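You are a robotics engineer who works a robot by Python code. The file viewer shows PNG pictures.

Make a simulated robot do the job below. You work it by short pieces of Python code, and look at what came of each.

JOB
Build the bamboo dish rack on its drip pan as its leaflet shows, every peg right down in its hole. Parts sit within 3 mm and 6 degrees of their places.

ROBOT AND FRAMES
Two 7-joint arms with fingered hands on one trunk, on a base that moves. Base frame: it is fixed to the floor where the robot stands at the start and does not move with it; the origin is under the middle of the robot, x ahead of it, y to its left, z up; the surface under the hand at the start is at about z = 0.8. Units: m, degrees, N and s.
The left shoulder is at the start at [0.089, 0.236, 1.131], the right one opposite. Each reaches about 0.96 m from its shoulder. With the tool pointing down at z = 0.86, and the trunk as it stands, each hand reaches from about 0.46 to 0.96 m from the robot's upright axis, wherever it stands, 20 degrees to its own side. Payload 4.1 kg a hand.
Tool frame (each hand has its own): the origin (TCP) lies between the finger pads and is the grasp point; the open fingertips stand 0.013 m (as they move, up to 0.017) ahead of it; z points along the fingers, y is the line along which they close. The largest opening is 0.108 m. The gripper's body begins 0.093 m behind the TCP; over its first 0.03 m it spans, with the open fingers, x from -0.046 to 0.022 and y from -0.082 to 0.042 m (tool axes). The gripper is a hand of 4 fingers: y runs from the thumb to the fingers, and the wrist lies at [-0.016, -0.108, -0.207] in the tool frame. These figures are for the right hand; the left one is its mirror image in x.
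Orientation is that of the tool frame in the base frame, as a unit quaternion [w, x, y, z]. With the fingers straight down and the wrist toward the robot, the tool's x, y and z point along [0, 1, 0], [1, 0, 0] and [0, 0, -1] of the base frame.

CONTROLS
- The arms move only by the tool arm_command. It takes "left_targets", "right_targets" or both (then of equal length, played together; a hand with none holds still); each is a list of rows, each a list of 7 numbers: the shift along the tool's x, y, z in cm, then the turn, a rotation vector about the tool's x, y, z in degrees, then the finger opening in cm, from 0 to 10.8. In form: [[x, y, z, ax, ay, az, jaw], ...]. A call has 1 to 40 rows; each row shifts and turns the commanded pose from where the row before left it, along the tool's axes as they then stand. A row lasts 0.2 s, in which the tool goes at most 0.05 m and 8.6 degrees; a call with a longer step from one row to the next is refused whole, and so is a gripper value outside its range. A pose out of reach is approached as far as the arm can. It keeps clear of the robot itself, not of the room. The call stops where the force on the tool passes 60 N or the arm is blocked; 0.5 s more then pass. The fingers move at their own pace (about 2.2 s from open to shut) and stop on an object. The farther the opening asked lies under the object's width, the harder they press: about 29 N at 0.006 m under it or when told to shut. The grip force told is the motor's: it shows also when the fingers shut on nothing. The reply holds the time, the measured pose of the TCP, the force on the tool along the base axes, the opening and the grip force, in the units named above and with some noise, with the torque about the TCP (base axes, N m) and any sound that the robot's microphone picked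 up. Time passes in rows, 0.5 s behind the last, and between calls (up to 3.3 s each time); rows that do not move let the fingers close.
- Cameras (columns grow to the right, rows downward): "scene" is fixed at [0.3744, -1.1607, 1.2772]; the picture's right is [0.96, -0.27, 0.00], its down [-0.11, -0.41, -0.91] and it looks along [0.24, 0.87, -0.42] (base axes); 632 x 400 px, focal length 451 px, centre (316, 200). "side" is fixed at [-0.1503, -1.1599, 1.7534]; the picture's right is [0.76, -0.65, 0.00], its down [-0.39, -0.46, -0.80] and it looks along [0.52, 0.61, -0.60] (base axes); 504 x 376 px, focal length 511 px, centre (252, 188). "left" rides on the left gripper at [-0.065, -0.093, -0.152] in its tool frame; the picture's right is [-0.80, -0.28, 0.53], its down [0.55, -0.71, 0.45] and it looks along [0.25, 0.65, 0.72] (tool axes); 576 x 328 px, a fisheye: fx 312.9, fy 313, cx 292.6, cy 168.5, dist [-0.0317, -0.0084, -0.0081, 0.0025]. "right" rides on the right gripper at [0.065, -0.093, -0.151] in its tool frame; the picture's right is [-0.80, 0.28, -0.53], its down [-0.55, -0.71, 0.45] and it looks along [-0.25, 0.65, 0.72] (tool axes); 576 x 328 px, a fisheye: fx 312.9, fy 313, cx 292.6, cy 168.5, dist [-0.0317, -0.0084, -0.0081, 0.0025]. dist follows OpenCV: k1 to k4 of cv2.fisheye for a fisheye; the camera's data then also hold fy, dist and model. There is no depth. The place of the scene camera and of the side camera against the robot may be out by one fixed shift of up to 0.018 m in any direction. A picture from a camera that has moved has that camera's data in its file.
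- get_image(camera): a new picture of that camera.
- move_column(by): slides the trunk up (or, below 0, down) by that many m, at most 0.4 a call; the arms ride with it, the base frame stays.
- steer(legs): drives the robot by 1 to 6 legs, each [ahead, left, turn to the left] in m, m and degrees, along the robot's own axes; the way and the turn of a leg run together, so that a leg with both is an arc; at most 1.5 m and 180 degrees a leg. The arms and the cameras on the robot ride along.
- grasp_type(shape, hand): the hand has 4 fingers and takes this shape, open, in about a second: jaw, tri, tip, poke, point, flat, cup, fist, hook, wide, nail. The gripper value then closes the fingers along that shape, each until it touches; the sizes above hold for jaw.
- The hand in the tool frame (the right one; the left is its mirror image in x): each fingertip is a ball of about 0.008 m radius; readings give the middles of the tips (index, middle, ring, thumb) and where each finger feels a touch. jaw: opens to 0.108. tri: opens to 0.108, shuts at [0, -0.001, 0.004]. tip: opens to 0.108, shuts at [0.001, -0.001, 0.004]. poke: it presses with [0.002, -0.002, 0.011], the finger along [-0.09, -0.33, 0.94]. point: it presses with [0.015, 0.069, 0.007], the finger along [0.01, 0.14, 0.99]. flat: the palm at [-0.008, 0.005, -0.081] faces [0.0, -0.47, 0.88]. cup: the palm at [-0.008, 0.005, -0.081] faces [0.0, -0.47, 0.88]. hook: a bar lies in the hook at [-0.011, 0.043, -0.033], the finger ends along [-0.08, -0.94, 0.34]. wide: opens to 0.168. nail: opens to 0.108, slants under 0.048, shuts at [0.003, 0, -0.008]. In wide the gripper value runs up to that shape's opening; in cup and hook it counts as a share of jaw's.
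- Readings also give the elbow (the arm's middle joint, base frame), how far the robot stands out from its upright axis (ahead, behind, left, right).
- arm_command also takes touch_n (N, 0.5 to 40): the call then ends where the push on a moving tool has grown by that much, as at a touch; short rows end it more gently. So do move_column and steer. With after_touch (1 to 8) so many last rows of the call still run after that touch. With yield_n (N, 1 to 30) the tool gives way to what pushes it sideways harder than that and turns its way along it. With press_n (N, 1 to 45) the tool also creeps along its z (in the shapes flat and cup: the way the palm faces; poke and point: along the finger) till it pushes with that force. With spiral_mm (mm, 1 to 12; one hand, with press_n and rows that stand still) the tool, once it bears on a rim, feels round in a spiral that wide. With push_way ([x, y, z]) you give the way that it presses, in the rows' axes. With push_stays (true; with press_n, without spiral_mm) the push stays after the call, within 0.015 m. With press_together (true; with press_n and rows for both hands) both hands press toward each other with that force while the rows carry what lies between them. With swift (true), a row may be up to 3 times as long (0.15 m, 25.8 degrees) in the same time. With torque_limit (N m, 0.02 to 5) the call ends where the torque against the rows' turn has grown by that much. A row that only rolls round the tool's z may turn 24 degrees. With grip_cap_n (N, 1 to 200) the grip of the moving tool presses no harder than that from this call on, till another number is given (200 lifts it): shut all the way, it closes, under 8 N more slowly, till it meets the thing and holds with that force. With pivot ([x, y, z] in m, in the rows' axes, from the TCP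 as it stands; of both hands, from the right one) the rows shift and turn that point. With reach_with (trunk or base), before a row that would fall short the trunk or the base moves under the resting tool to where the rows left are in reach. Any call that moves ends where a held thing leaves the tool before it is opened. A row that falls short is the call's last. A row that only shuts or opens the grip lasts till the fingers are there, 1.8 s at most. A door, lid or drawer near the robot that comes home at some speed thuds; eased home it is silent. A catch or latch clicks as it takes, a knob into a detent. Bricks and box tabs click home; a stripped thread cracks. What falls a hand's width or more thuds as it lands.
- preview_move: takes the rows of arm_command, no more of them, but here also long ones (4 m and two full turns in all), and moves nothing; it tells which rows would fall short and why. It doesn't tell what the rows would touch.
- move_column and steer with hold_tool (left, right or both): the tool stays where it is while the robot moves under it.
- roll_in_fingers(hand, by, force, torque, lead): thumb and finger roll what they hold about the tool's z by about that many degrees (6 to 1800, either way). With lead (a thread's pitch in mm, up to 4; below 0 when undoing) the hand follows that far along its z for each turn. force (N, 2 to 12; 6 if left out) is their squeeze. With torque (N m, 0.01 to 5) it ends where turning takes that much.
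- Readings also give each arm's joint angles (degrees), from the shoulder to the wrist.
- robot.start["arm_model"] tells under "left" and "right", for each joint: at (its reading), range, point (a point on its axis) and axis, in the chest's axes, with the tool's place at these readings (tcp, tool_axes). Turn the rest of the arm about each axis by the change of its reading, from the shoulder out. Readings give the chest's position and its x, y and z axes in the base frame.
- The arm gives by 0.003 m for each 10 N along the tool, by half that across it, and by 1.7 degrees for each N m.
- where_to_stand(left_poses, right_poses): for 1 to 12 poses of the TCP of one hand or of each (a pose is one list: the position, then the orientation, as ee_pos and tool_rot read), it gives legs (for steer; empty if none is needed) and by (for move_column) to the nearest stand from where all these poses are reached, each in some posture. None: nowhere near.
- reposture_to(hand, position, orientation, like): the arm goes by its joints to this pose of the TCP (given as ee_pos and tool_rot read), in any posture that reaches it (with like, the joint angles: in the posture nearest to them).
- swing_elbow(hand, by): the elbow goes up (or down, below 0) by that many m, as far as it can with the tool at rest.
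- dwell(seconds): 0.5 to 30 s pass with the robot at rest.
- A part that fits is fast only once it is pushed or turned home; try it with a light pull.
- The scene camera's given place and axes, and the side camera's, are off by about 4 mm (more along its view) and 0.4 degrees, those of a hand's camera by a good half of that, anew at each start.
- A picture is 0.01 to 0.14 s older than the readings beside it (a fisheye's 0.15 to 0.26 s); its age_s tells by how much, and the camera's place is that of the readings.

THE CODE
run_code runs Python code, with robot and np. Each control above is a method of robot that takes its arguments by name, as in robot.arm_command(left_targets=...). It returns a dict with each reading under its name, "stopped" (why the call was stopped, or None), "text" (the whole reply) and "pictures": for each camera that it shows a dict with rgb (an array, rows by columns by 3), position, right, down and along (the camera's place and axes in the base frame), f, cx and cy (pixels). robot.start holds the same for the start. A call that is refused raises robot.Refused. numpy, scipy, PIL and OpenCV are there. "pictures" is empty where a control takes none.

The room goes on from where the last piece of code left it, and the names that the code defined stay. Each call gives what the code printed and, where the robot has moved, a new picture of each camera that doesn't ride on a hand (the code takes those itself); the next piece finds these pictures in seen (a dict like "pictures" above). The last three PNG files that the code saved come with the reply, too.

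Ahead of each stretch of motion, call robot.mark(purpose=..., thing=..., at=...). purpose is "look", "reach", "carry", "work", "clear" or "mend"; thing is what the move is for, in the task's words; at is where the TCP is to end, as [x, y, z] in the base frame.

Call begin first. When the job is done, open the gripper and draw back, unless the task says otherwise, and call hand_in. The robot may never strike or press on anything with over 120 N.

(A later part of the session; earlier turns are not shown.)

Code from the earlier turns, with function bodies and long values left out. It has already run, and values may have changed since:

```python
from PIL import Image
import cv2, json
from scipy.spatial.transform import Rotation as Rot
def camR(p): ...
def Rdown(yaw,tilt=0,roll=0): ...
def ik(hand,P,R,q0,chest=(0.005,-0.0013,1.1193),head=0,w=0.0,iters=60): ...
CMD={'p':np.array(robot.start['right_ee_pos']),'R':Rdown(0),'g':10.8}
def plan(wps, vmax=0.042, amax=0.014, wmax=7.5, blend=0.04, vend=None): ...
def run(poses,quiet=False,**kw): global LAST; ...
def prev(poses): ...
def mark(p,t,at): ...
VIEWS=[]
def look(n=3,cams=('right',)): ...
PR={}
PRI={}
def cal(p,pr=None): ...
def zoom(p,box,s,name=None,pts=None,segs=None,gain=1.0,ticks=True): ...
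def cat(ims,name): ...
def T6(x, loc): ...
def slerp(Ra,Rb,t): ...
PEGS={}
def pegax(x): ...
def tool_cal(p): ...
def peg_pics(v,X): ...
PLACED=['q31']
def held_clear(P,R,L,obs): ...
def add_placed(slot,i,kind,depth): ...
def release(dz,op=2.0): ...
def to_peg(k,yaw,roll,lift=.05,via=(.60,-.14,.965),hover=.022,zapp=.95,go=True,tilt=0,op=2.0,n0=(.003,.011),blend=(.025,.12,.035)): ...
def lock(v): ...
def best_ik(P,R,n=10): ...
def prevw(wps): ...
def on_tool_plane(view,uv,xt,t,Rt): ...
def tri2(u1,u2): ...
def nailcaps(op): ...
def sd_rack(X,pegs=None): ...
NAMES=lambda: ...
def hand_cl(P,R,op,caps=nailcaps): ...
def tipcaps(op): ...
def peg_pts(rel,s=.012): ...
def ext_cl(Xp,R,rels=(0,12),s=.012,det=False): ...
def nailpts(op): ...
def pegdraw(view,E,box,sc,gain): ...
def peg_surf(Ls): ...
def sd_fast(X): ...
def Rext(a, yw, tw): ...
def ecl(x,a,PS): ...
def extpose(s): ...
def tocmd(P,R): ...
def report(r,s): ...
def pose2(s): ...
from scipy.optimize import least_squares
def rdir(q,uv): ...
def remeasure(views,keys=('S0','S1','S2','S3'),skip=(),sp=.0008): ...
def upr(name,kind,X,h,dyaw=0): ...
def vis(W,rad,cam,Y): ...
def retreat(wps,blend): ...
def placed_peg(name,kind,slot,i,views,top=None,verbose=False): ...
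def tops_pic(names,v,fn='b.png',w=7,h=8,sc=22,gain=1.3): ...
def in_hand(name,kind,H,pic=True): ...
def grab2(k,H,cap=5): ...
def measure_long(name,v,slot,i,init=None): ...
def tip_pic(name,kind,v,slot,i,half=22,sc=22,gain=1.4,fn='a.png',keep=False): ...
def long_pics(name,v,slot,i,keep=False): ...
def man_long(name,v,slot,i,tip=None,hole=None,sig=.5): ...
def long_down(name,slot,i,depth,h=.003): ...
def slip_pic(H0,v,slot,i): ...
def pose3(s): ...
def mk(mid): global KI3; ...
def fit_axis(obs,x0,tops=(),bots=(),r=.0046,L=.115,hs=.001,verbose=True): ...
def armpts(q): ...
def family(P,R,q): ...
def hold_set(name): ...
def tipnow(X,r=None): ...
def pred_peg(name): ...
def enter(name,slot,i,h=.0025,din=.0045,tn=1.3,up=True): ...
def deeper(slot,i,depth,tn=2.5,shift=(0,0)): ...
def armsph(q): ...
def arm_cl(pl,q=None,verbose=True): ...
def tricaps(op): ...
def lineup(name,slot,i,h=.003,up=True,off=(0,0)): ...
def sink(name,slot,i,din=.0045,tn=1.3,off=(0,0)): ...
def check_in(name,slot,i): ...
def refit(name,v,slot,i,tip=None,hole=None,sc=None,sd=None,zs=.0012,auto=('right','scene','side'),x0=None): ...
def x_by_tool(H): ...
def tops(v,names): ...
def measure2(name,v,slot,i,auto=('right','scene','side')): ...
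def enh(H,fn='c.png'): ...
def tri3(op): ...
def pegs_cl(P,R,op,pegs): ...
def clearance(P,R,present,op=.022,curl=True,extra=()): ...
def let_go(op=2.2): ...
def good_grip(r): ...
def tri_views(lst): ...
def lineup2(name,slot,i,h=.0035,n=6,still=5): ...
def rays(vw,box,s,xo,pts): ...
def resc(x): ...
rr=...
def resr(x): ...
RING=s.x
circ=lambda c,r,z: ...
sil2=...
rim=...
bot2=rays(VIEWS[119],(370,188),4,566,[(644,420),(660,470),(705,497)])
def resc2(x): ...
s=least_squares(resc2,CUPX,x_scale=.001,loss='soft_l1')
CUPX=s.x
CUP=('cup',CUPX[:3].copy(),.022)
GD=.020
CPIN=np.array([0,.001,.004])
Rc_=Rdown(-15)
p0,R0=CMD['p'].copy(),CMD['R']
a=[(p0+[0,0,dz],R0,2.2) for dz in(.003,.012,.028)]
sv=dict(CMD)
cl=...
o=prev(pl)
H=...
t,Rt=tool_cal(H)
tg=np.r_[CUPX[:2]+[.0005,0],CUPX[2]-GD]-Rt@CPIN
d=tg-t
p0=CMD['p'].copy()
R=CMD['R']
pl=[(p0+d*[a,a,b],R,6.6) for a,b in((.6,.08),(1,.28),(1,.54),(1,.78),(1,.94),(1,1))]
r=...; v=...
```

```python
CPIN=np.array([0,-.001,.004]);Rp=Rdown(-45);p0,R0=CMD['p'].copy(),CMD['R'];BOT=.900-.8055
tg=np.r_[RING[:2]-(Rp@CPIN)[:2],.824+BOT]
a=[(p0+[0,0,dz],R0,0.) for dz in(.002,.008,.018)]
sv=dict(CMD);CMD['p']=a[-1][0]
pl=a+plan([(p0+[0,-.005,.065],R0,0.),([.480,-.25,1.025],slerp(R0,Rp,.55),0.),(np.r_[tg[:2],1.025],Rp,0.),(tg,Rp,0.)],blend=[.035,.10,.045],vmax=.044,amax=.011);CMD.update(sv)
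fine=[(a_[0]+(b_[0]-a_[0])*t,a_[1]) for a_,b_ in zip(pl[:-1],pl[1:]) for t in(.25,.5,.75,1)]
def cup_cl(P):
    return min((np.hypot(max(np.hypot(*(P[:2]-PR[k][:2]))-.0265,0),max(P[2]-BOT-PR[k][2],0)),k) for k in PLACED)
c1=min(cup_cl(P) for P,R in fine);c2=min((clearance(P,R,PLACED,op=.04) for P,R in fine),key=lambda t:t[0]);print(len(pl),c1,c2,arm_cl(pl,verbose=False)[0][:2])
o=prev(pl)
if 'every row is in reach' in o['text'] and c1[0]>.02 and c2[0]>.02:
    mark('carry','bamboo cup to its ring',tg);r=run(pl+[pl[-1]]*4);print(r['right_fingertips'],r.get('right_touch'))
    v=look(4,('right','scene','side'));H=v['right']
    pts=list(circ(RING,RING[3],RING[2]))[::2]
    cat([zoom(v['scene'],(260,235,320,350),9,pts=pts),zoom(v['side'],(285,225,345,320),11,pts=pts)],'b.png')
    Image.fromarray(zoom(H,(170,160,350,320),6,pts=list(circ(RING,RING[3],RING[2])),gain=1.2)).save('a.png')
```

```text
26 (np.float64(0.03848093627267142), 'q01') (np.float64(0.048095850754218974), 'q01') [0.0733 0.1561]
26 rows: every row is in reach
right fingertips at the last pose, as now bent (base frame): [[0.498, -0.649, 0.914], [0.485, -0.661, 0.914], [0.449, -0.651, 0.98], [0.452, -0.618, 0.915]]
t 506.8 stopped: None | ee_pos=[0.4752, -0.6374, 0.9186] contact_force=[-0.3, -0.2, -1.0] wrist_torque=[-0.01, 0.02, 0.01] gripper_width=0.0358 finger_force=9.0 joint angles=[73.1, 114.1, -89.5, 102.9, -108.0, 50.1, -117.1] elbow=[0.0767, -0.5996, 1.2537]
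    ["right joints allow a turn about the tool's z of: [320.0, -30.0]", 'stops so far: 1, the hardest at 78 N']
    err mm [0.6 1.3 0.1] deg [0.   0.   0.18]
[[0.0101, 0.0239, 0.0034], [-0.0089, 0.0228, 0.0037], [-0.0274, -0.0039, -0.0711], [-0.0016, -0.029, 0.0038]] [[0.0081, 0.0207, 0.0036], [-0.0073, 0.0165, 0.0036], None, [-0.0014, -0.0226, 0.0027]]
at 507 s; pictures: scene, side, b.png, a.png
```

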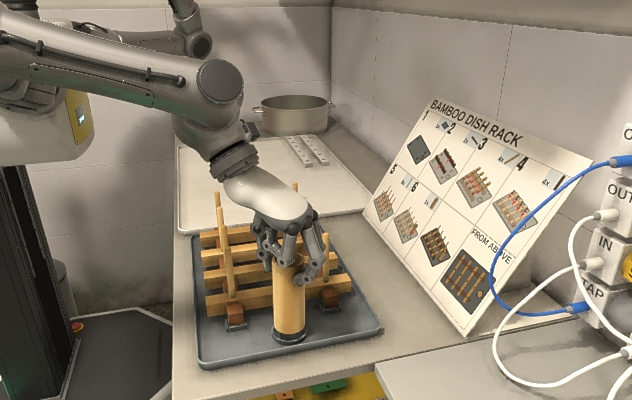

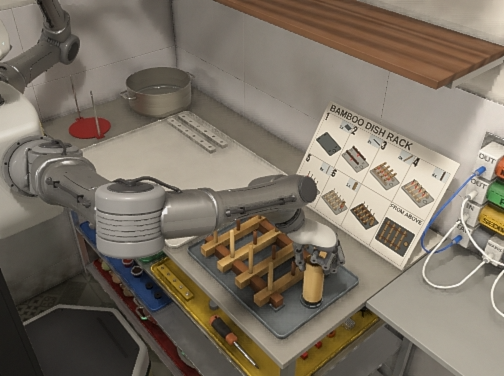

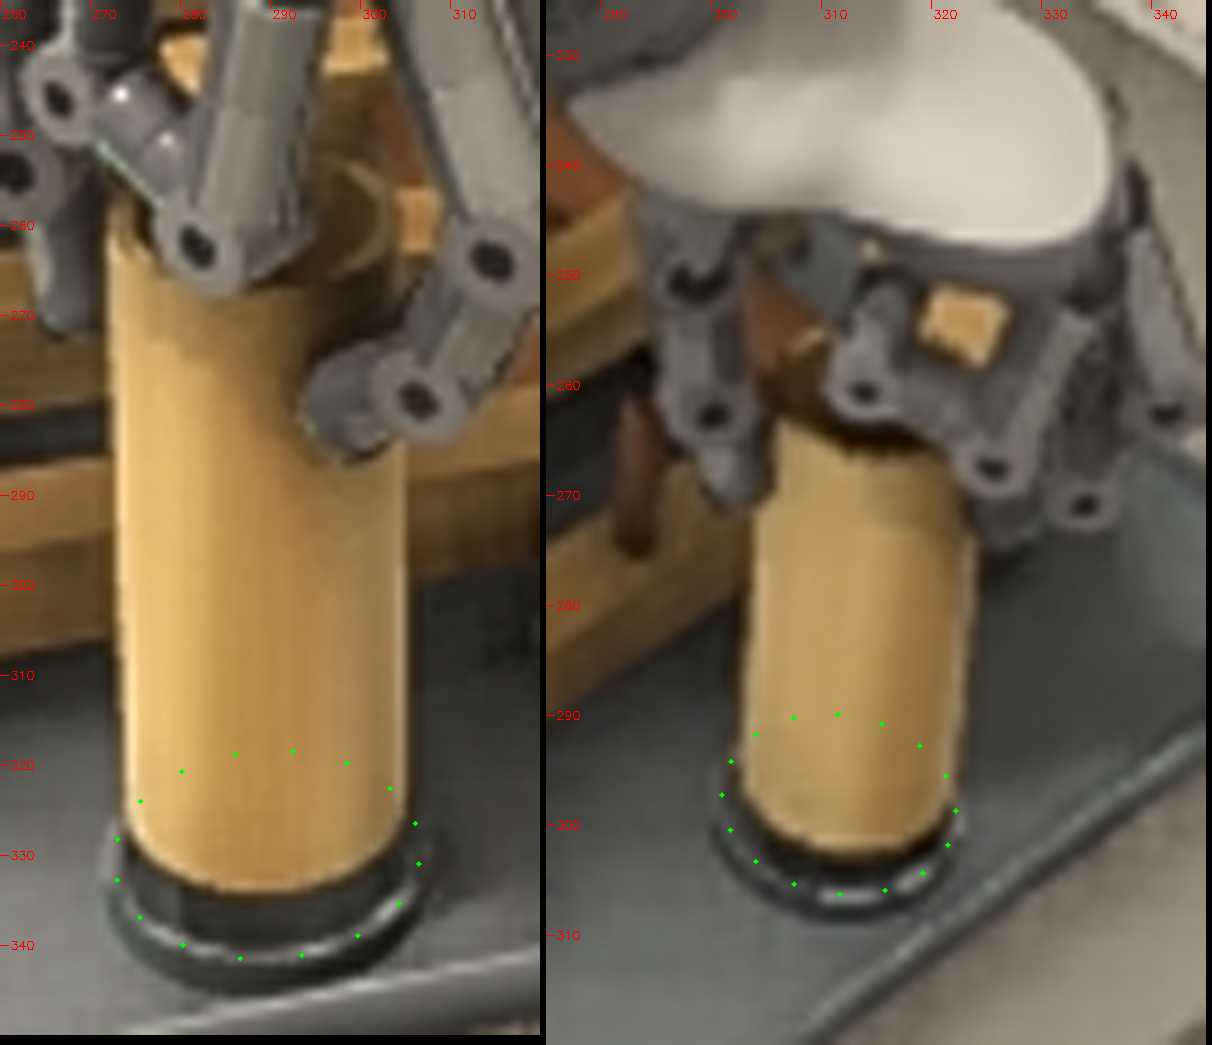

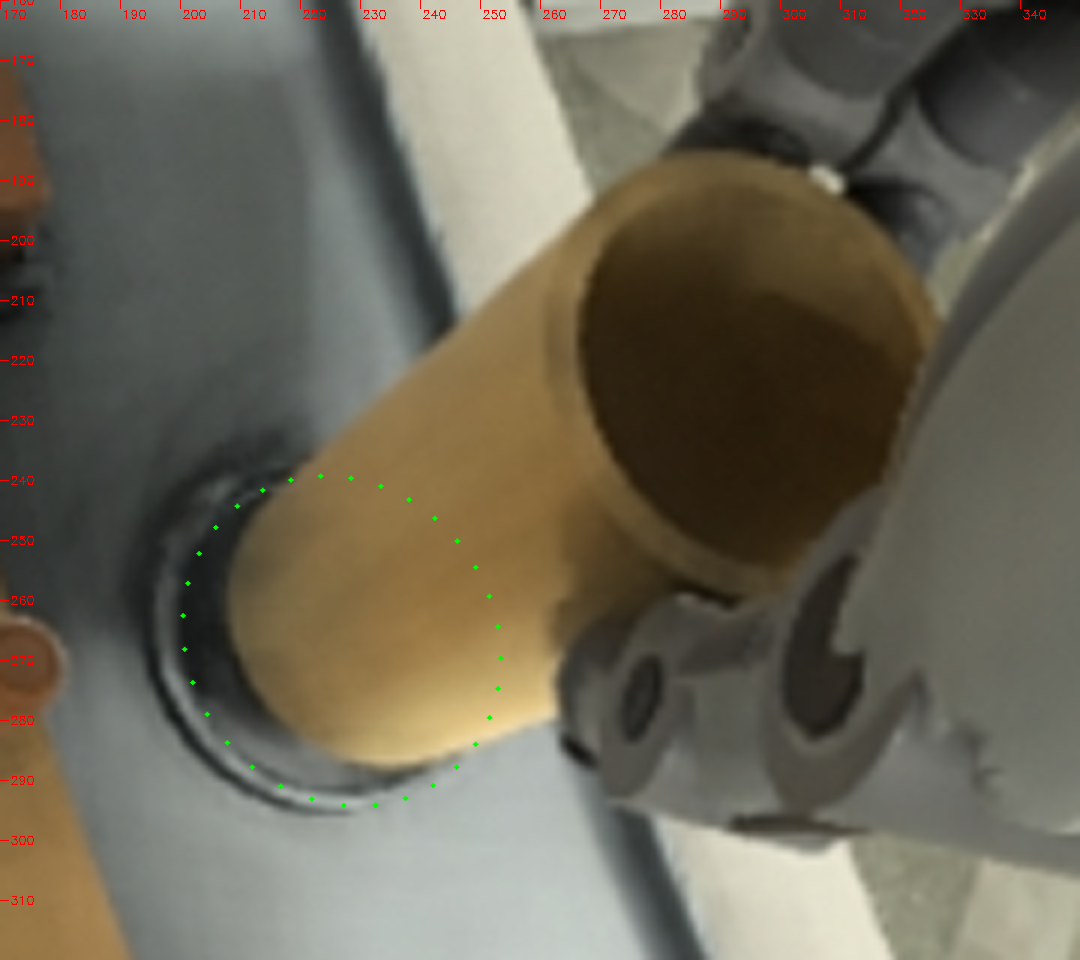

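```python
S_,D__=v['scene'],v['side']
def RY(vw,box,s,xo,pts): return [(c,d,vw['cam']=='right',cal(vw)['f']) for c,d in rays(vw,box,s,xo,pts)]
sil=RY(S_,(260,235),9,0,[(105,300),(113,500),(120,700),(124,810),(404,480),(406,650),(405,800)])+RY(D__,(285,225),11,546,[(755,520),(749,650),(743,770),(978,550),(967,680),(955,790)])+RY(H,(170,160),6,0,[(330,445),(450,330),(570,222),(470,750),(550,718)])
botp=RY(S_,(260,235),9,0,[(150,862),(200,885),(270,893),(340,875),(390,840)])+RY(D__,(285,225),11,546,[(762,820),(800,845),(850,853),(900,847),(938,820)])+RY(H,(170,160),6,0,[(270,495),(232,570),(240,655),(290,728),(390,768)])
ringp=RY(S_,(260,235),9,0,[(113,865),(145,920),(210,950),(270,956),(350,937),(400,903),(421,860)])+RY(D__,(285,225),11,546,[(722,800),(745,855),(795,885),(860,895),(920,870),(955,820)])+RY(H,(170,160),6,0,[(235,485),(180,545),(162,620),(185,710),(250,780),(330,805)])+[(c,d,False,451) for c,d in rr]
topp=RY(H,(170,160),6,0,[(700,152),(800,168),(900,255),(935,320),(545,350),(575,490),(650,570)])
def resj(x):
    B=x[:3];a=pegax(np.r_[0,0,0,x[3:5]]);rc=x[5];G=x[6:10];ho=x[10:13];o=[]
    for c,d,h,f in sil: c=c+ho*h;n=np.cross(a,d);n/=np.linalg.norm(n);o.append((abs((B-c)@n)-rc)/(np.linalg.norm(B-c)/f*.4))
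    for lst,C in((botp,B),(topp,B+a*.110)):
        for c,d,h,f in lst: c=c+ho*h;P_=c+d*((C-c)@a)/(d@a);o.append((np.linalg.norm(P_-C)-rc)*.8/(np.linalg.norm(C-c)/f*.4))
    for c,d,h,f in ringp: c=c+ho*h;P_=c+d*(G[2]-c[2])/d[2];o.append((np.linalg.norm(P_[:2]-G[:2])-G[3])*.8/(np.linalg.norm(G[:3]-c)/f*.4))
    return np.r_[o,ho/.0015,(G[2]-.815)/.001]
s=least_squares(resj,np.r_[RING[:2],.824,0,0,.022,RING,0,0,0],x_scale=np.r_[[.001]*3,1,1,[.001]*8],loss='soft_l1');x=s.x
print(np.round(x,4));print(np.round(s.fun,1));print('cup bottom - ring mm',np.round((x[:3]-x[6:9])*1000,1),'lean',np.round(x[3:5],1),'sd',np.round(np.sqrt(np.diag(np.linalg.inv(s.jac.T@s.jac)))[:3]*1000,2));XJ=x
```

```text
[ 0.4735 -0.6409  0.8272  0.8338  3.7067  0.0225  0.4741 -0.6369  0.8143  0.0252 -0.0017 -0.0009  0.0016]
[-0.2  0.1  0.6  0.9  0.8  0.7 -0.2  0.2  0.3  0.5  0.8  0.4 -0.5 -0.3  0.1 -0.9  0.1 -0.9  0.6 -0.1 -0.1 -0.8 -0.4  1.1  1.1  0.2  0.2 -0.6  1.3 -0.  -0.7
 -0.6 -0.2  0.4  2.4 -0.3 -1.9 -4.3  0.5  0.5  0.1 -0.3 -0.9 -0.7 -0.5  0.3  0.3 -0.6  0.1  0.   0.3 -0.4  0.4  0.8 -0.4 -0.4  0.3  1.3  1.5  0.2 -0.9 -0.2
 -0.2 -0.7 -0.8  0.4  0.2  0.  -0.2 -0.1 -0.6  0.3 -0.7 -1.4  0.5  0.9  0.5 -0.1  0.5 -0.4 -1.1 -0.6  1.1 -0.7]
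cup bottom - ring mm [-0.6 -4.  12.9] lean [0.8 3.7] sd [0.3  0.53 0.62]
at 507 s; pictures: none, as the robot has not moved
```

```python
B=XJ[:3];a=pegax(np.r_[0,0,0,XJ[3:5]]);G=XJ[6:9];ax=np.cross(a,[0,0,1]);Dm=Rot.from_rotvec(ax/np.linalg.norm(ax)*np.arccos(a[2])).as_matrix()
p0,R0=CMD['p'].copy(),CMD['R'];P=G+[0,0,.0045]+Dm@(p0-B);R=Dm@R0;print(np.round((P-p0)*1000,1))
mark('carry','bamboo cup to its ring',P)
sv_=(1-np.cos(np.pi*np.arange(1,5)/4))/2
r=run([(p0+(P-p0)*[t,t,t*t],slerp(R0,R,t),0.) for t in sv_]+[(P,R,0.)]*2,touch_n=2);print(r['right_fingertips'],r.get('right_touch'))
v=look(4,('right','scene','side'));H=v['right']
PR['v%d'%H['id']]=np.r_[camR(H)@XJ[10:13],0,0,0];PRI['v%d'%H['id']]=(np.zeros(6),np.array([.0012]*3+[.09]*3))
pts=list(circ(G,XJ[9],G[2]))[::2]+list(circ(G,.0225,G[2]+.0045))[1::2]
cat([zoom(v['scene'],(260,235,320,350),9,pts=pts),zoom(v['side'],(285,225,345,320),11,pts=pts)],'b.png')
Image.fromarray(zoom(H,(170,160,350,320),6,pts=pts,gain=1.2)).save('a.png')
```

```text
[-0.7 -1.9 -8.4]
t 508.5 stopped: None | ee_pos=[0.4732, -0.6395, 0.9104] contact_force=[-1.0, -0.5, 0.0] wrist_torque=[-0.02, 0.0, -0.01] gripper_width=0.0361 finger_force=9.2 joint angles=[71.8, 114.5, -91.1, 100.6, -102.5, 45.4, -120.5] elbow=[0.0742, -0.5987, 1.2527]
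    ["right joints allow a turn about the tool's z of: [320.0, -20.0]", 'stops so far: 1, the hardest at 78 N']
    err mm [-0.7  1.1  0.3] deg [ 0.24 -0.02  0.33]
[[0.0101, 0.0239, 0.0034], [-0.0097, 0.0229, 0.0037], [-0.0274, -0.0039, -0.0711], [-0.0016, -0.029, 0.0038]] [[0.0078, 0.0206, 0.0035], [-0.008, 0.0181, 0.0044], None, [-0.0006, -0.0229, 0.0025]]
at 508 s; pictures: scene, side, b.png, a.png
```

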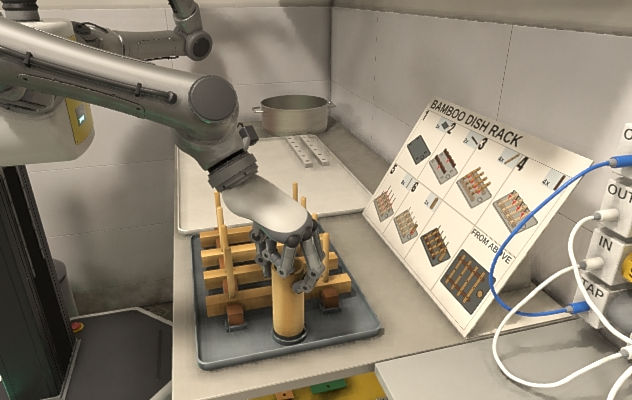

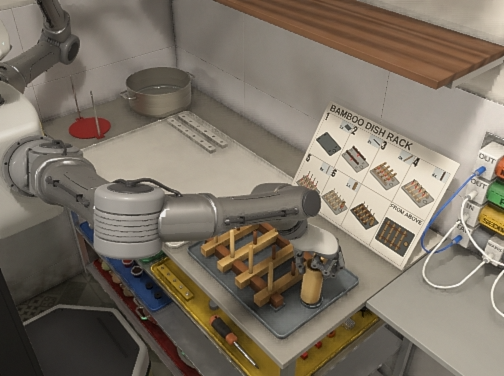

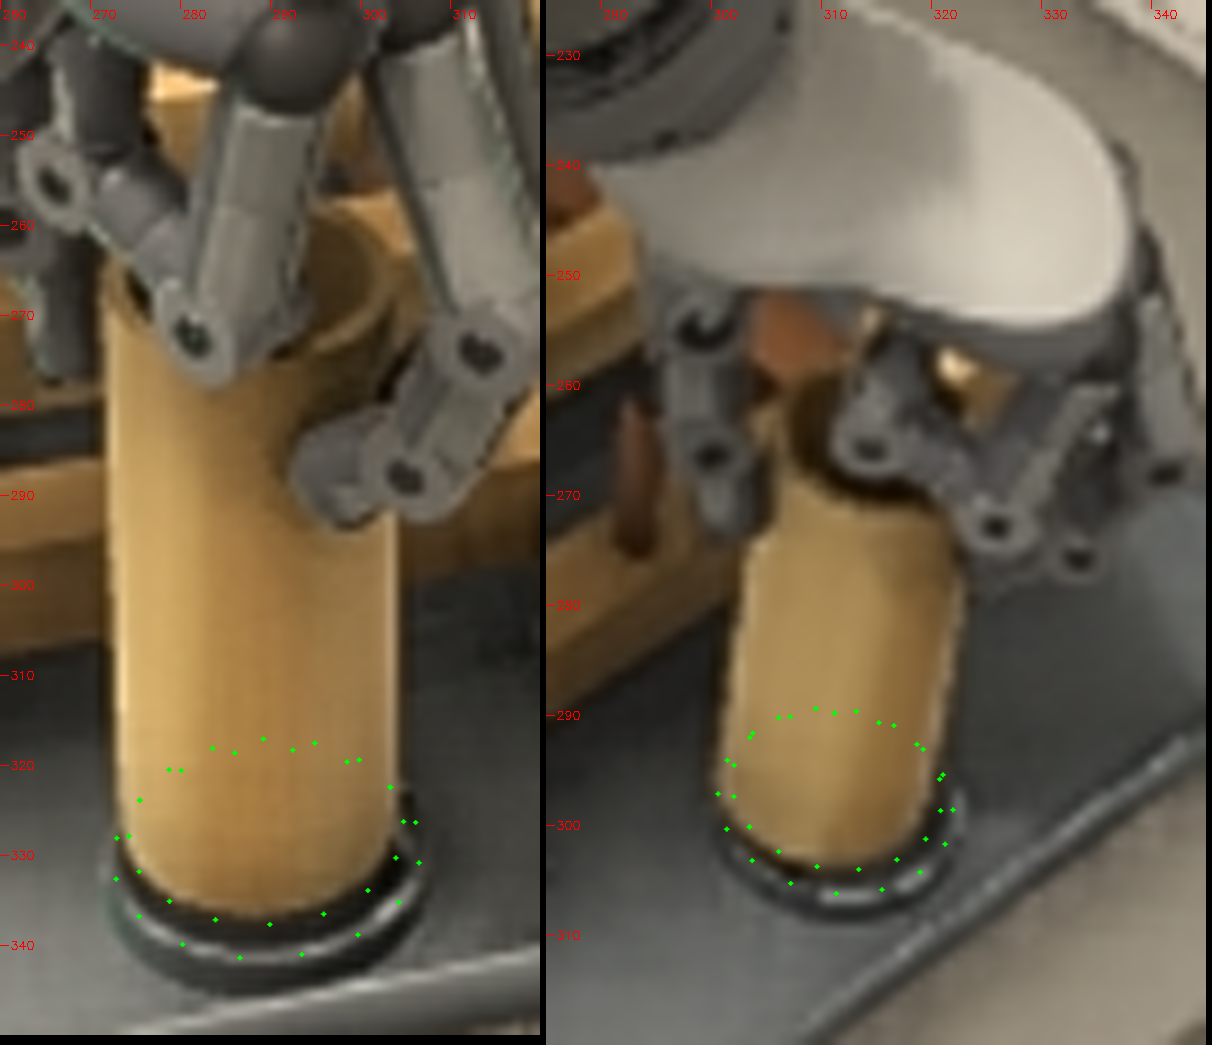

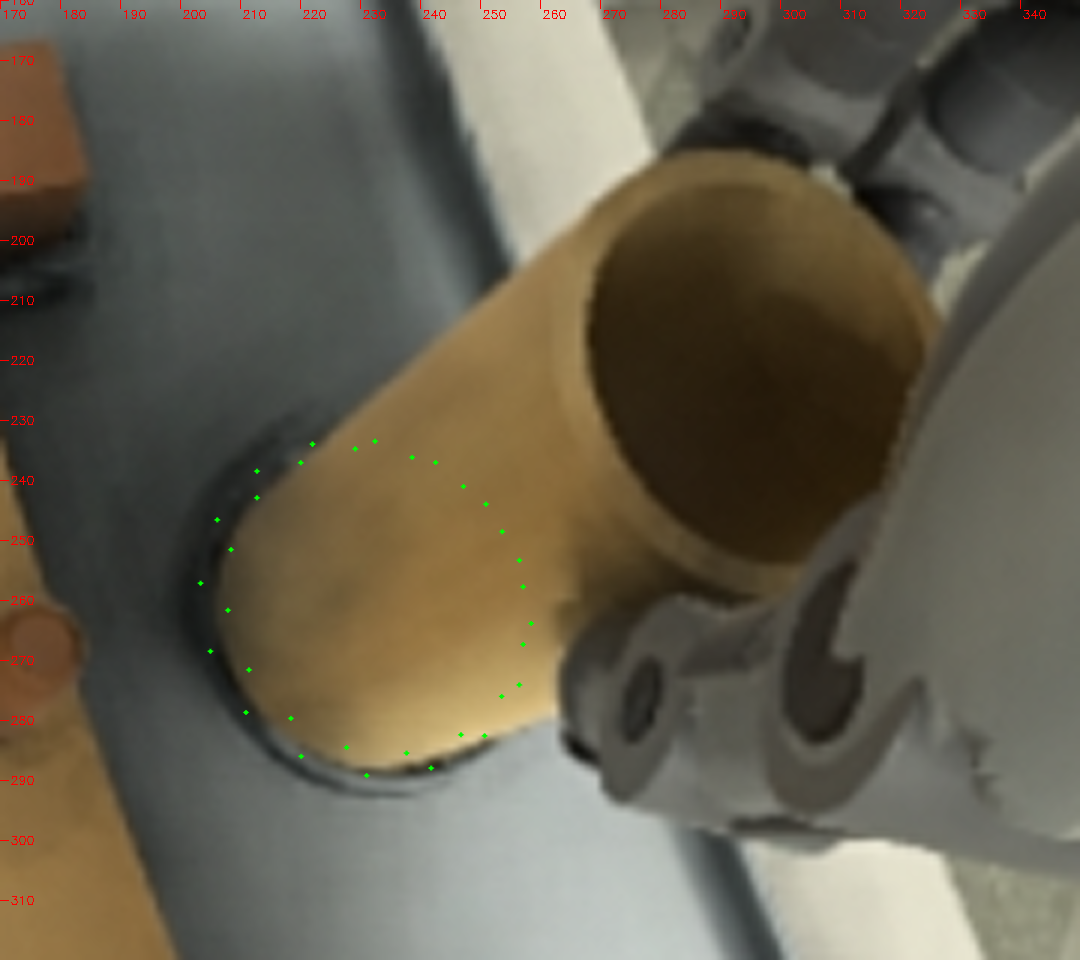

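```python
S_,D__=v['scene'],v['side']
sil=RY(S_,(260,235),9,0,[(103,330),(108,500),(116,700),(120,820),(396,520),(397,680),(397,820)])+RY(D__,(285,225),11,546,[(745,560),(735,660),(721,780),(965,590),(948,690),(930,800)])+RY(H,(170,160),6,0,[(330,440),(450,335),(570,222),(470,750),(550,718)])
botp=RY(S_,(260,235),9,0,[(140,872),(190,903),(260,916),(330,900),(380,862)])+RY(D__,(285,225),11,546,[(738,825),(775,855),(830,870),(880,862),(915,832)])+RY(H,(170,160),6,0,[(265,497),(223,570),(230,655),(283,730),(385,770)])
ringp=RY(S_,(260,235),9,0,[(113,865),(145,920),(210,950),(270,956),(350,937),(400,903),(421,860)])+RY(D__,(285,225),11,546,[(745,855),(795,885),(860,895),(920,870),(955,820)])+RY(H,(170,160),6,0,[(300,760),(380,784),(203,600)])+[(c,d,False,451) for c,d in rr]
topp=RY(H,(170,160),6,0,[(700,152),(800,166),(550,350),(580,490),(655,568)])
x0=XJ.copy();x0[:5]=np.r_[G+[0,0,.0045],0,0];x0[10:]=0
s=least_squares(resj,x0,x_scale=np.r_[[.001]*3,1,1,[.001]*8],loss='soft_l1');x=s.x
print(np.round(x,4));e=x[:3]-x[6:9];print('cup bottom - ring mm',np.round(e*1000,1),'lean',np.round(x[3:5],1),'rms',np.sqrt((s.fun**2).mean()))
if np.linalg.norm(e[:2])<.004 and np.abs(x[3:5]).max()<2.5:
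    p0,R=CMD['p'].copy(),CMD['R'];c=np.r_[-e[:2],0];D=e[2]+.008+.003
    mark('carry','bamboo cup to its ring',p0+c-[0,0,D-.003])
    dzs=np.r_[.0003,.0008,np.arange(.002,D,.0015),D]
    r=run([(p0+c*min(1,.6+.4*j)-[0,0,dz],R,0.) for j,dz in enumerate(dzs)],touch_n=2.);print(r['right_fingertips'],r.get('right_touch'))
    zm=v['right']['meas'][0][2];print('went down mm',round((zm-r['right_ee_pos'][2])*1000,1))
    if r['stopped']: CMD['p'][2]=p0[2]-(zm-r['right_ee_pos'][2])
    v=look(4,('right','scene','side'));H=v['right'];G=x[6:9]
    pts=list(circ(G,x[9],G[2]))[::2]
    cat([zoom(v['scene'],(260,235,320,350),9,pts=pts),zoom(v['side'],(285,225,345,320),11,pts=pts)],'b.png')
    Image.fromarray(zoom(H,(170,160,350,320),6,gain=1.2)).save('a.png')
```

```text
[ 0.4735 -0.635   0.8194 -0.2661 -0.8471  0.0225  0.4742 -0.6369  0.8143  0.0251  0.0014  0.0001 -0.0003]
cup bottom - ring mm [-0.7  1.9  5.1] lean [-0.3 -0.8] rms 0.6922619590690694
t 510.9 stopped: stopped in row 10 (right hand): the force on the tool changed by as much as was asked; the commanded pose now lies on the row's line, as far along as the tool got | ee_pos=[0.4734, -0.6419, 0.902] contact_force=[0.8, -0.3, 0.8] wrist_torque=[-0.04, -0.01, 0.01] gripper_width=0.0352 finger_force=8.6 joint angles=[70.9, 113.9, -91.5, 100.1, -103.2, 44.1, -119.8] elbow=[0.0775, -0.6022, 1.2523]
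    ["right joints allow a turn about the tool's z of: [320.0, -20.0]", 'stops so far: 1, the hardest at 78 N', "stopped in row 10 (right hand): the force on the tool changed by as much as was asked; the commanded pose now lies on the row's line, as far along as the tool got"]
    err mm [-1.2  0.6  8.1] deg [ 0.24 -0.02  0.33]
[[0.0094, 0.0241, 0.0052], [-0.0089, 0.0228, 0.0045], [-0.0274, -0.0039, -0.0711], [-0.0016, -0.029, 0.0038]] [[0.0083, 0.0197, 0.0047], [-0.0065, 0.0176, 0.0039], None, [-0.0003, -0.0227, 0.0028]]
went down mm 8.4
at 511 s; pictures: scene, side, b.png, a.png
```

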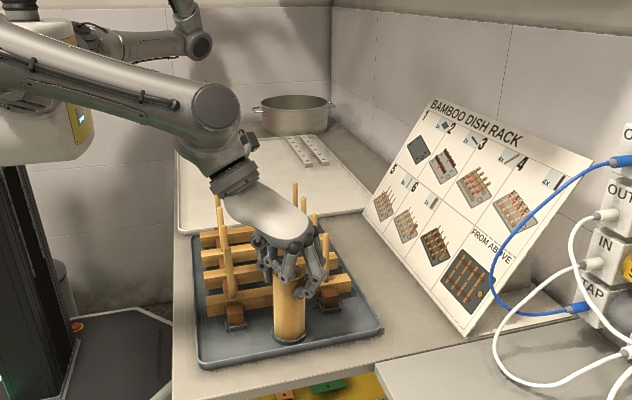

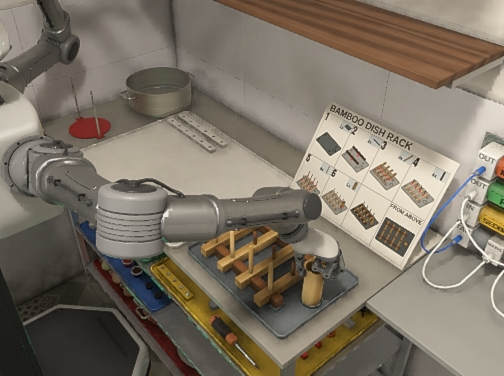

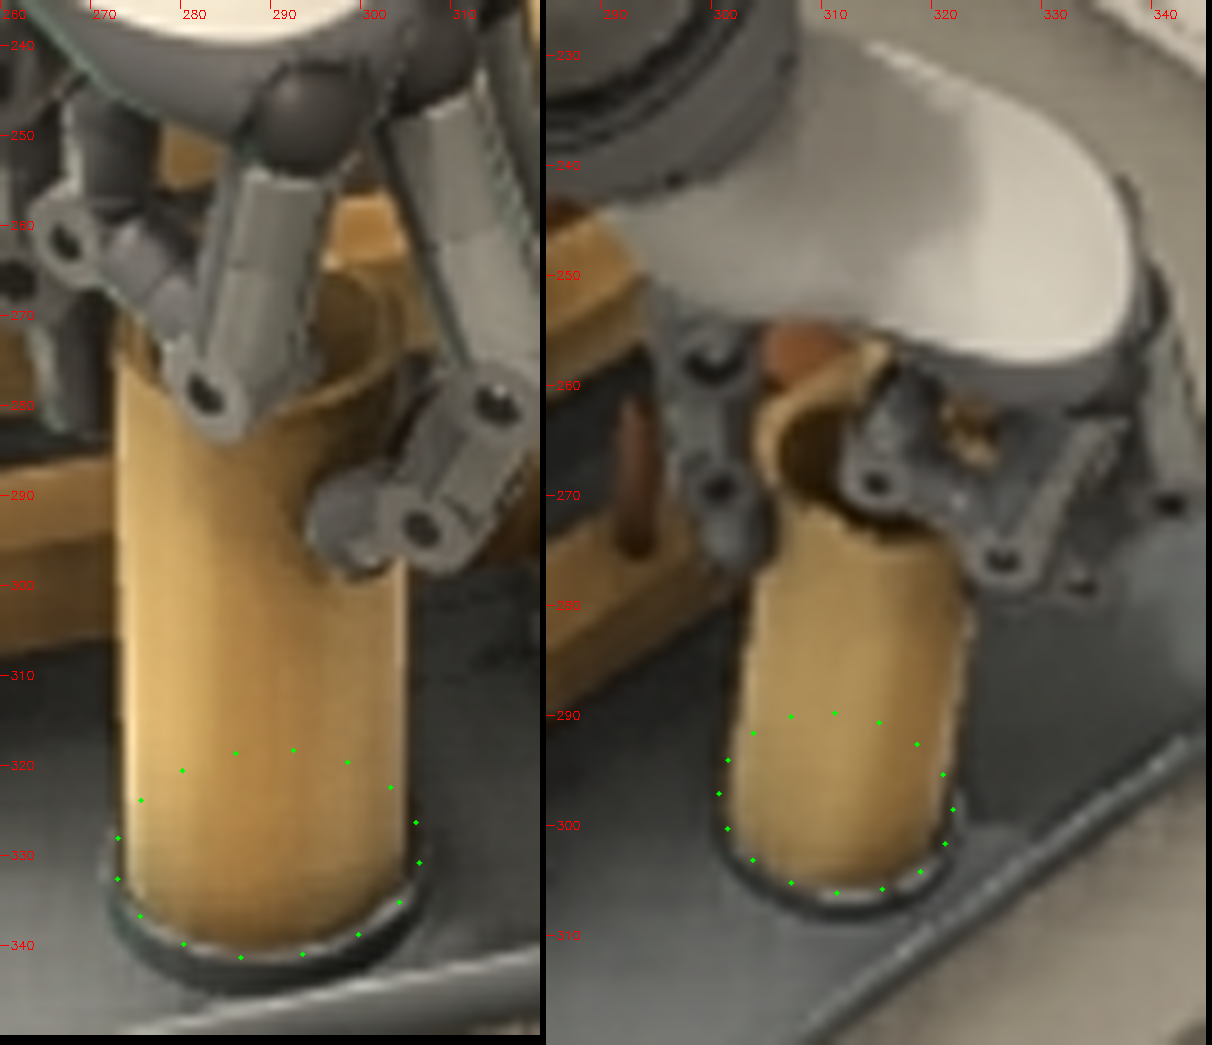

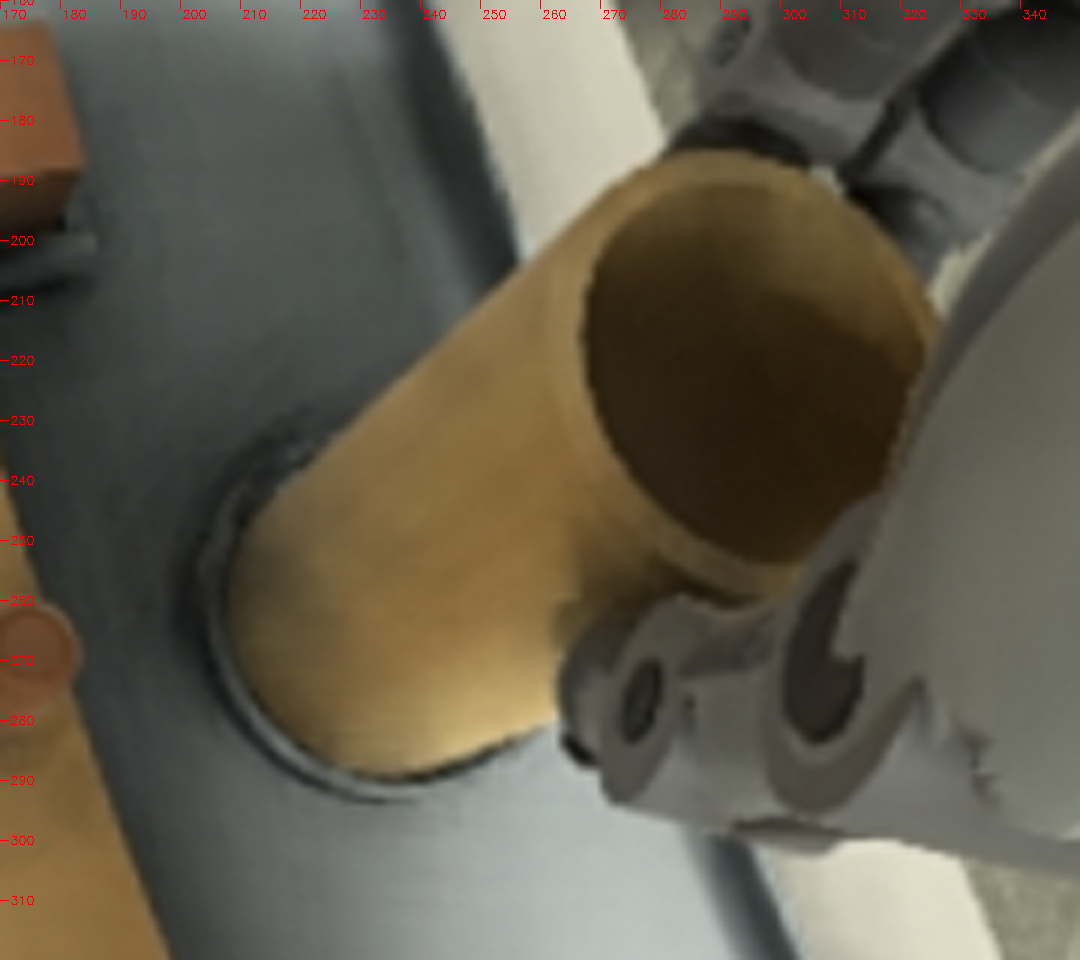

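```python
p0,R=CMD['p'].copy(),CMD['R']
mark('clear','bamboo cup in its ring',p0)
r=run([(p0-[0,0,.0007],R,6.6)],quiet=True);print(r['stopped'],r['right_contact_force'],r['right_gripper_width'],r.get('right_touch'),[l for l in r['text'].split('\n') if 'sound' in l or 'heard' in l])
if r.get('right_touch') is None and r['right_gripper_width']>.06:
    end=np.array([.40,-.60,1.10]);Re=Rdown(-58)
    a=[(p0+[0,0,dz],R,6.6) for dz in(.003,.012,.027)]
    sv=dict(CMD);CMD['p']=a[-1][0]
    pl=a+plan([(p0+[0,0,.10],R,6.6),(end,Re,9.)],blend=[.05],vmax=.035,amax=.012);CMD.update(sv)
    CUP2=('cup',np.r_[G[:2],.918],.0225)
    cl=min((clearance(P,Rr,PLACED,op=gg/100,extra=[CUP2]) for P,Rr,gg in pl),key=lambda t:t[0]);print(cl,arm_cl(pl,verbose=False))
    o=prev(pl)
    if 'every row is in reach' in o['text'] and cl[0]>.003:
        mark('clear','finished dish rack',end);r=run(pl+[pl[-1]]*2)
        v=look(6,('right','scene','side'))
        Image.fromarray(zoom(v['scene'],(180,165,400,380),5)).save('a.png')
        Image.fromarray(zoom(v['side'],(180,180,370,345),6)).save('b.png')
        Image.fromarray(cv2.resize(np.clip(v['right']['rgb']*1.15,0,255).astype(np.uint8),None,fx=2,fy=2,interpolation=cv2.INTER_CUBIC)).save('c.png')
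```

```text
None [0.9, -0.2, 0.2] 0.067 None []
(np.float64(0.006537827766115729), 'cup') (array([0.0667, 0.1575, 0.6029]), array([  82.9458,  124.5421,  -69.6366,  110.1866,  -99.1309,   84.0924, -116.0276]))
12 rows: every row is in reach
right fingertips at the last pose, as now bent (base frame): [[0.429, -0.629, 1.094], [0.413, -0.638, 1.095], [0.372, -0.607, 1.159], [0.374, -0.567, 1.096]]
t 515.9 stopped: None | ee_pos=[0.4006, -0.6003, 1.099] contact_force=[-0.1, 0.7, -0.3] wrist_torque=[0.01, 0.01, -0.01] gripper_width=0.0925 finger_force=0.1 joint angles=[82.1, 125.3, -68.8, 110.9, -98.6, 83.8, -116.1] elbow=[0.0034, -0.5815, 1.2735]
    ["right joints allow a turn about the tool's z of: [40.0, -40.0]", 'stops so far: 1, the hardest at 78 N']
    err mm [ 0.6 -0.3 -1. ] deg [-0.03  0.11  0.16]
at 516 s; pictures: scene, side, a.png, b.png, c.png
```

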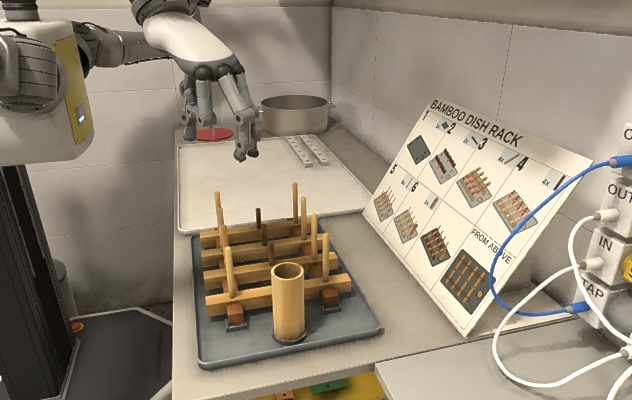

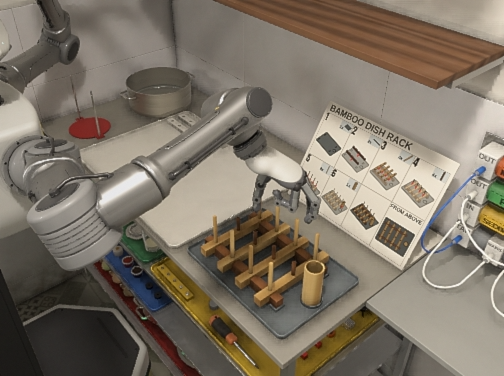

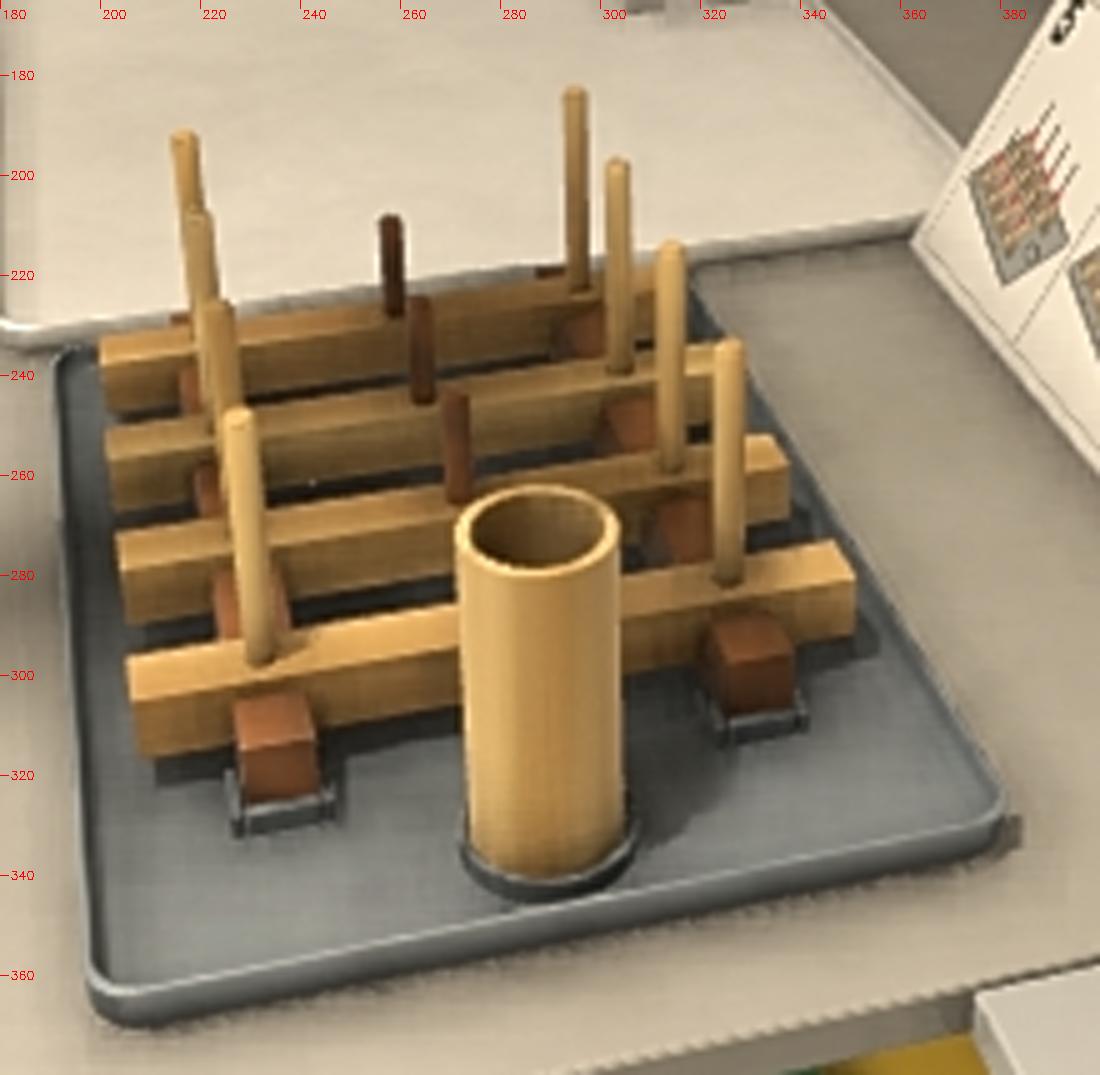

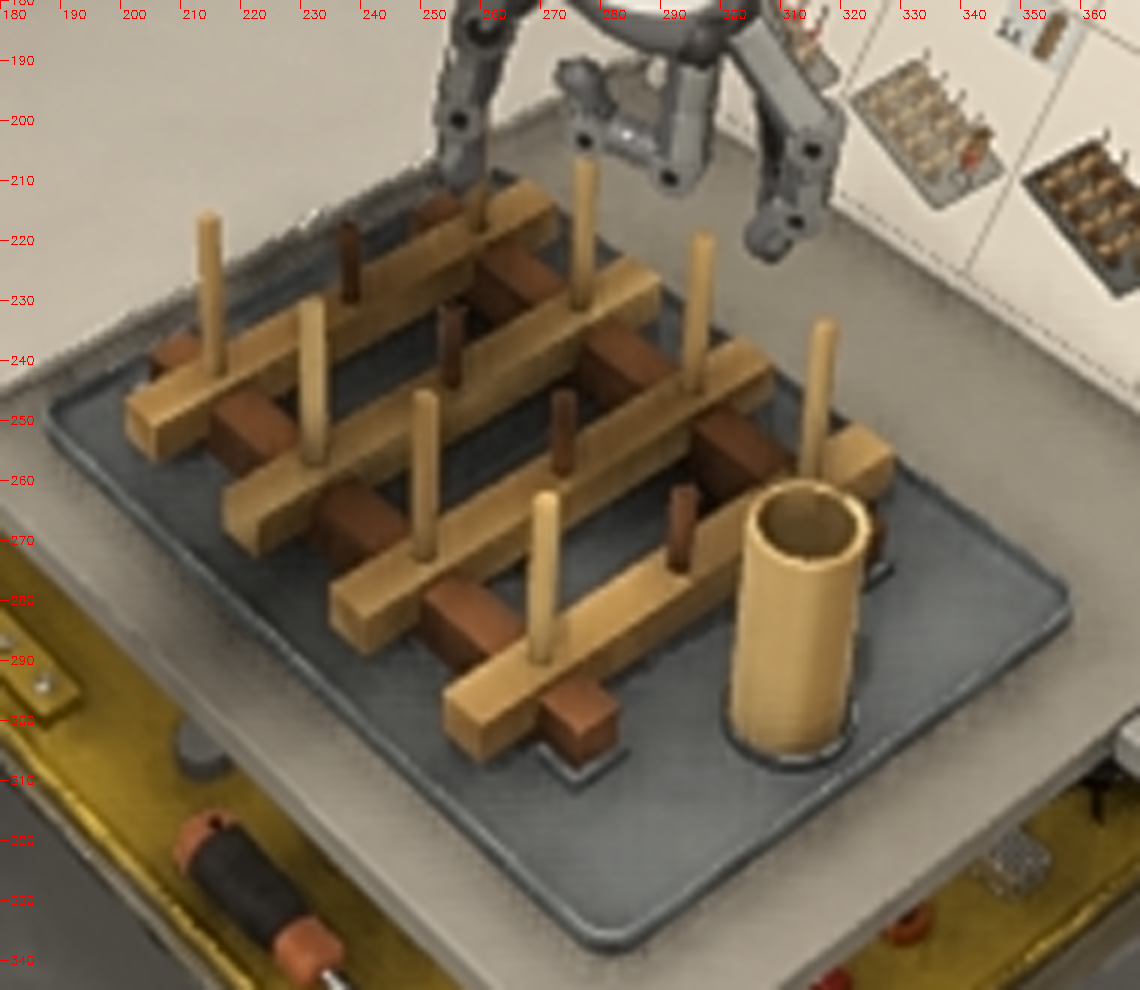

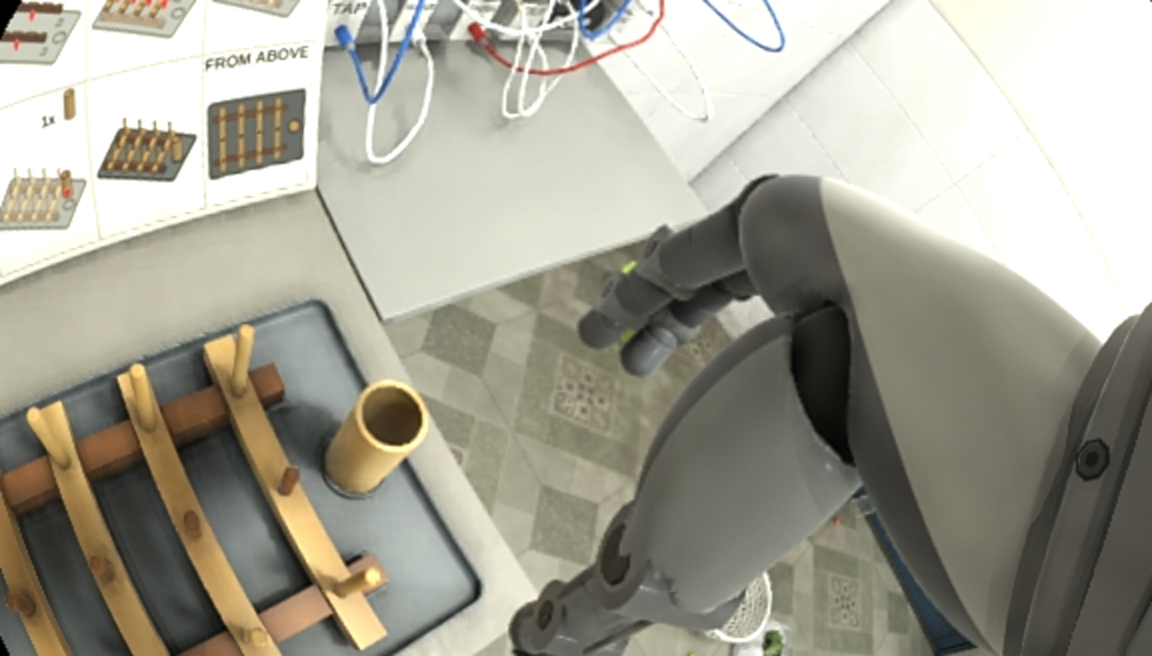

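```python
names=['q%d%d'%(s,i) for i in(0,2,1) for s in range(4)]
for n in names:
    s_,i=int(n[1]),int(n[2]);vw=[v['side']] if n in('q01','q10') else [v['scene']] if n=='q32' else [v['scene'],v['side']]
    try:
        xx=placed_peg(n+'m',PEGS[n][2],s_,i,vw,top=PR[n][2]);print(n,np.round(xx[:3],4),np.round(xx[3:],1))
    except Exception as ex: print(n,'no fit',ex)
segs=[]
for s_ in range(4):
    c=[T6(PR['S%d'%s_],[sx*.011,sy*.115,0]) for sx,sy in((1,1),(1,-1),(-1,-1),(-1,1))];segs+=[(c[j],c[(j+1)%4]) for j in range(4)]
pts=[PR[n][:3] for n in names]+list(circ(G,.0225,.9175))[::2]
Image.fromarray(zoom(v['scene'],(190,175,365,350),6,pts=pts,segs=segs)).save('a.png')
Image.fromarray(zoom(v['side'],(190,185,340,320),7,pts=pts,segs=segs)).save('b.png')
# shift of the pan since the start, from its front corners
s0=robot.start['pictures']['scene']['rgb'].astype(np.float32).mean(2);s1=v['scene']['rgb'].astype(np.float32).mean(2)
for nm,b in(('pan near corner',(190,350,222,376)),('pan far corner',(360,318,392,344)),('leaflet',(440,250,490,310))):
    A=s0[b[1]:b[3],b[0]:b[2]];B_=s1[b[1]:b[3],b[0]:b[2]];w=np.eye(2,3,dtype=np.float32)
    try: cc,w=cv2.findTransformECC(A,B_,w,cv2.MOTION_TRANSLATION,(3,100,1e-5),None,1);print(nm,'shift px',np.round(w[:,2],2),round(cc,3))
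    except Exception as ex: print(nm,'no match')
im=np.rot90(np.clip(VIEWS[204]['rgb'],0,255).astype(np.uint8)[110:328,130:340],-1)
cat([cv2.resize(np.ascontiguousarray(im),None,fx=4,fy=4,interpolation=cv2.INTER_CUBIC),zoom(v['right'],(0,20,170,125),5)],'c.png')
```

```text
q00 [ 0.3984 -0.5731  0.93  ] [-0.2 -0.2]
q10 [ 0.3999 -0.5019  0.9384] [-0.1  0.1]
q20 [ 0.3983 -0.4324  0.9303] [0.1 0.6]
q30 [ 0.3994 -0.3626  0.9279] [-0.9 -1.7]
q02 [ 0.5483 -0.5719  0.9291] [-0.5 -0.2]
q12 [ 0.5495 -0.5021  0.9296] [0.5 0.2]
q22 [ 0.5484 -0.4318  0.93  ] [0.4 1.2]
q32 [ 0.5493 -0.3618  0.9269] [ 0.3 -0.1]
q01 [ 0.4741 -0.5725  0.884 ] [-0.  0.]
q11 [ 0.474  -0.502   0.8873] [-0.2  0.6]
q21 [ 0.4737 -0.4314  0.884 ] [-0.1  0. ]
q31 [ 0.4742 -0.3626  0.8837] [0.2 0.4]
pan near corner shift px [0.18 0.13] 0.983
pan far corner shift px [0.03 0.03] 0.993
leaflet shift px [-0.    0.01] 1.0
at 516 s; pictures: a.png, b.png, c.png
```

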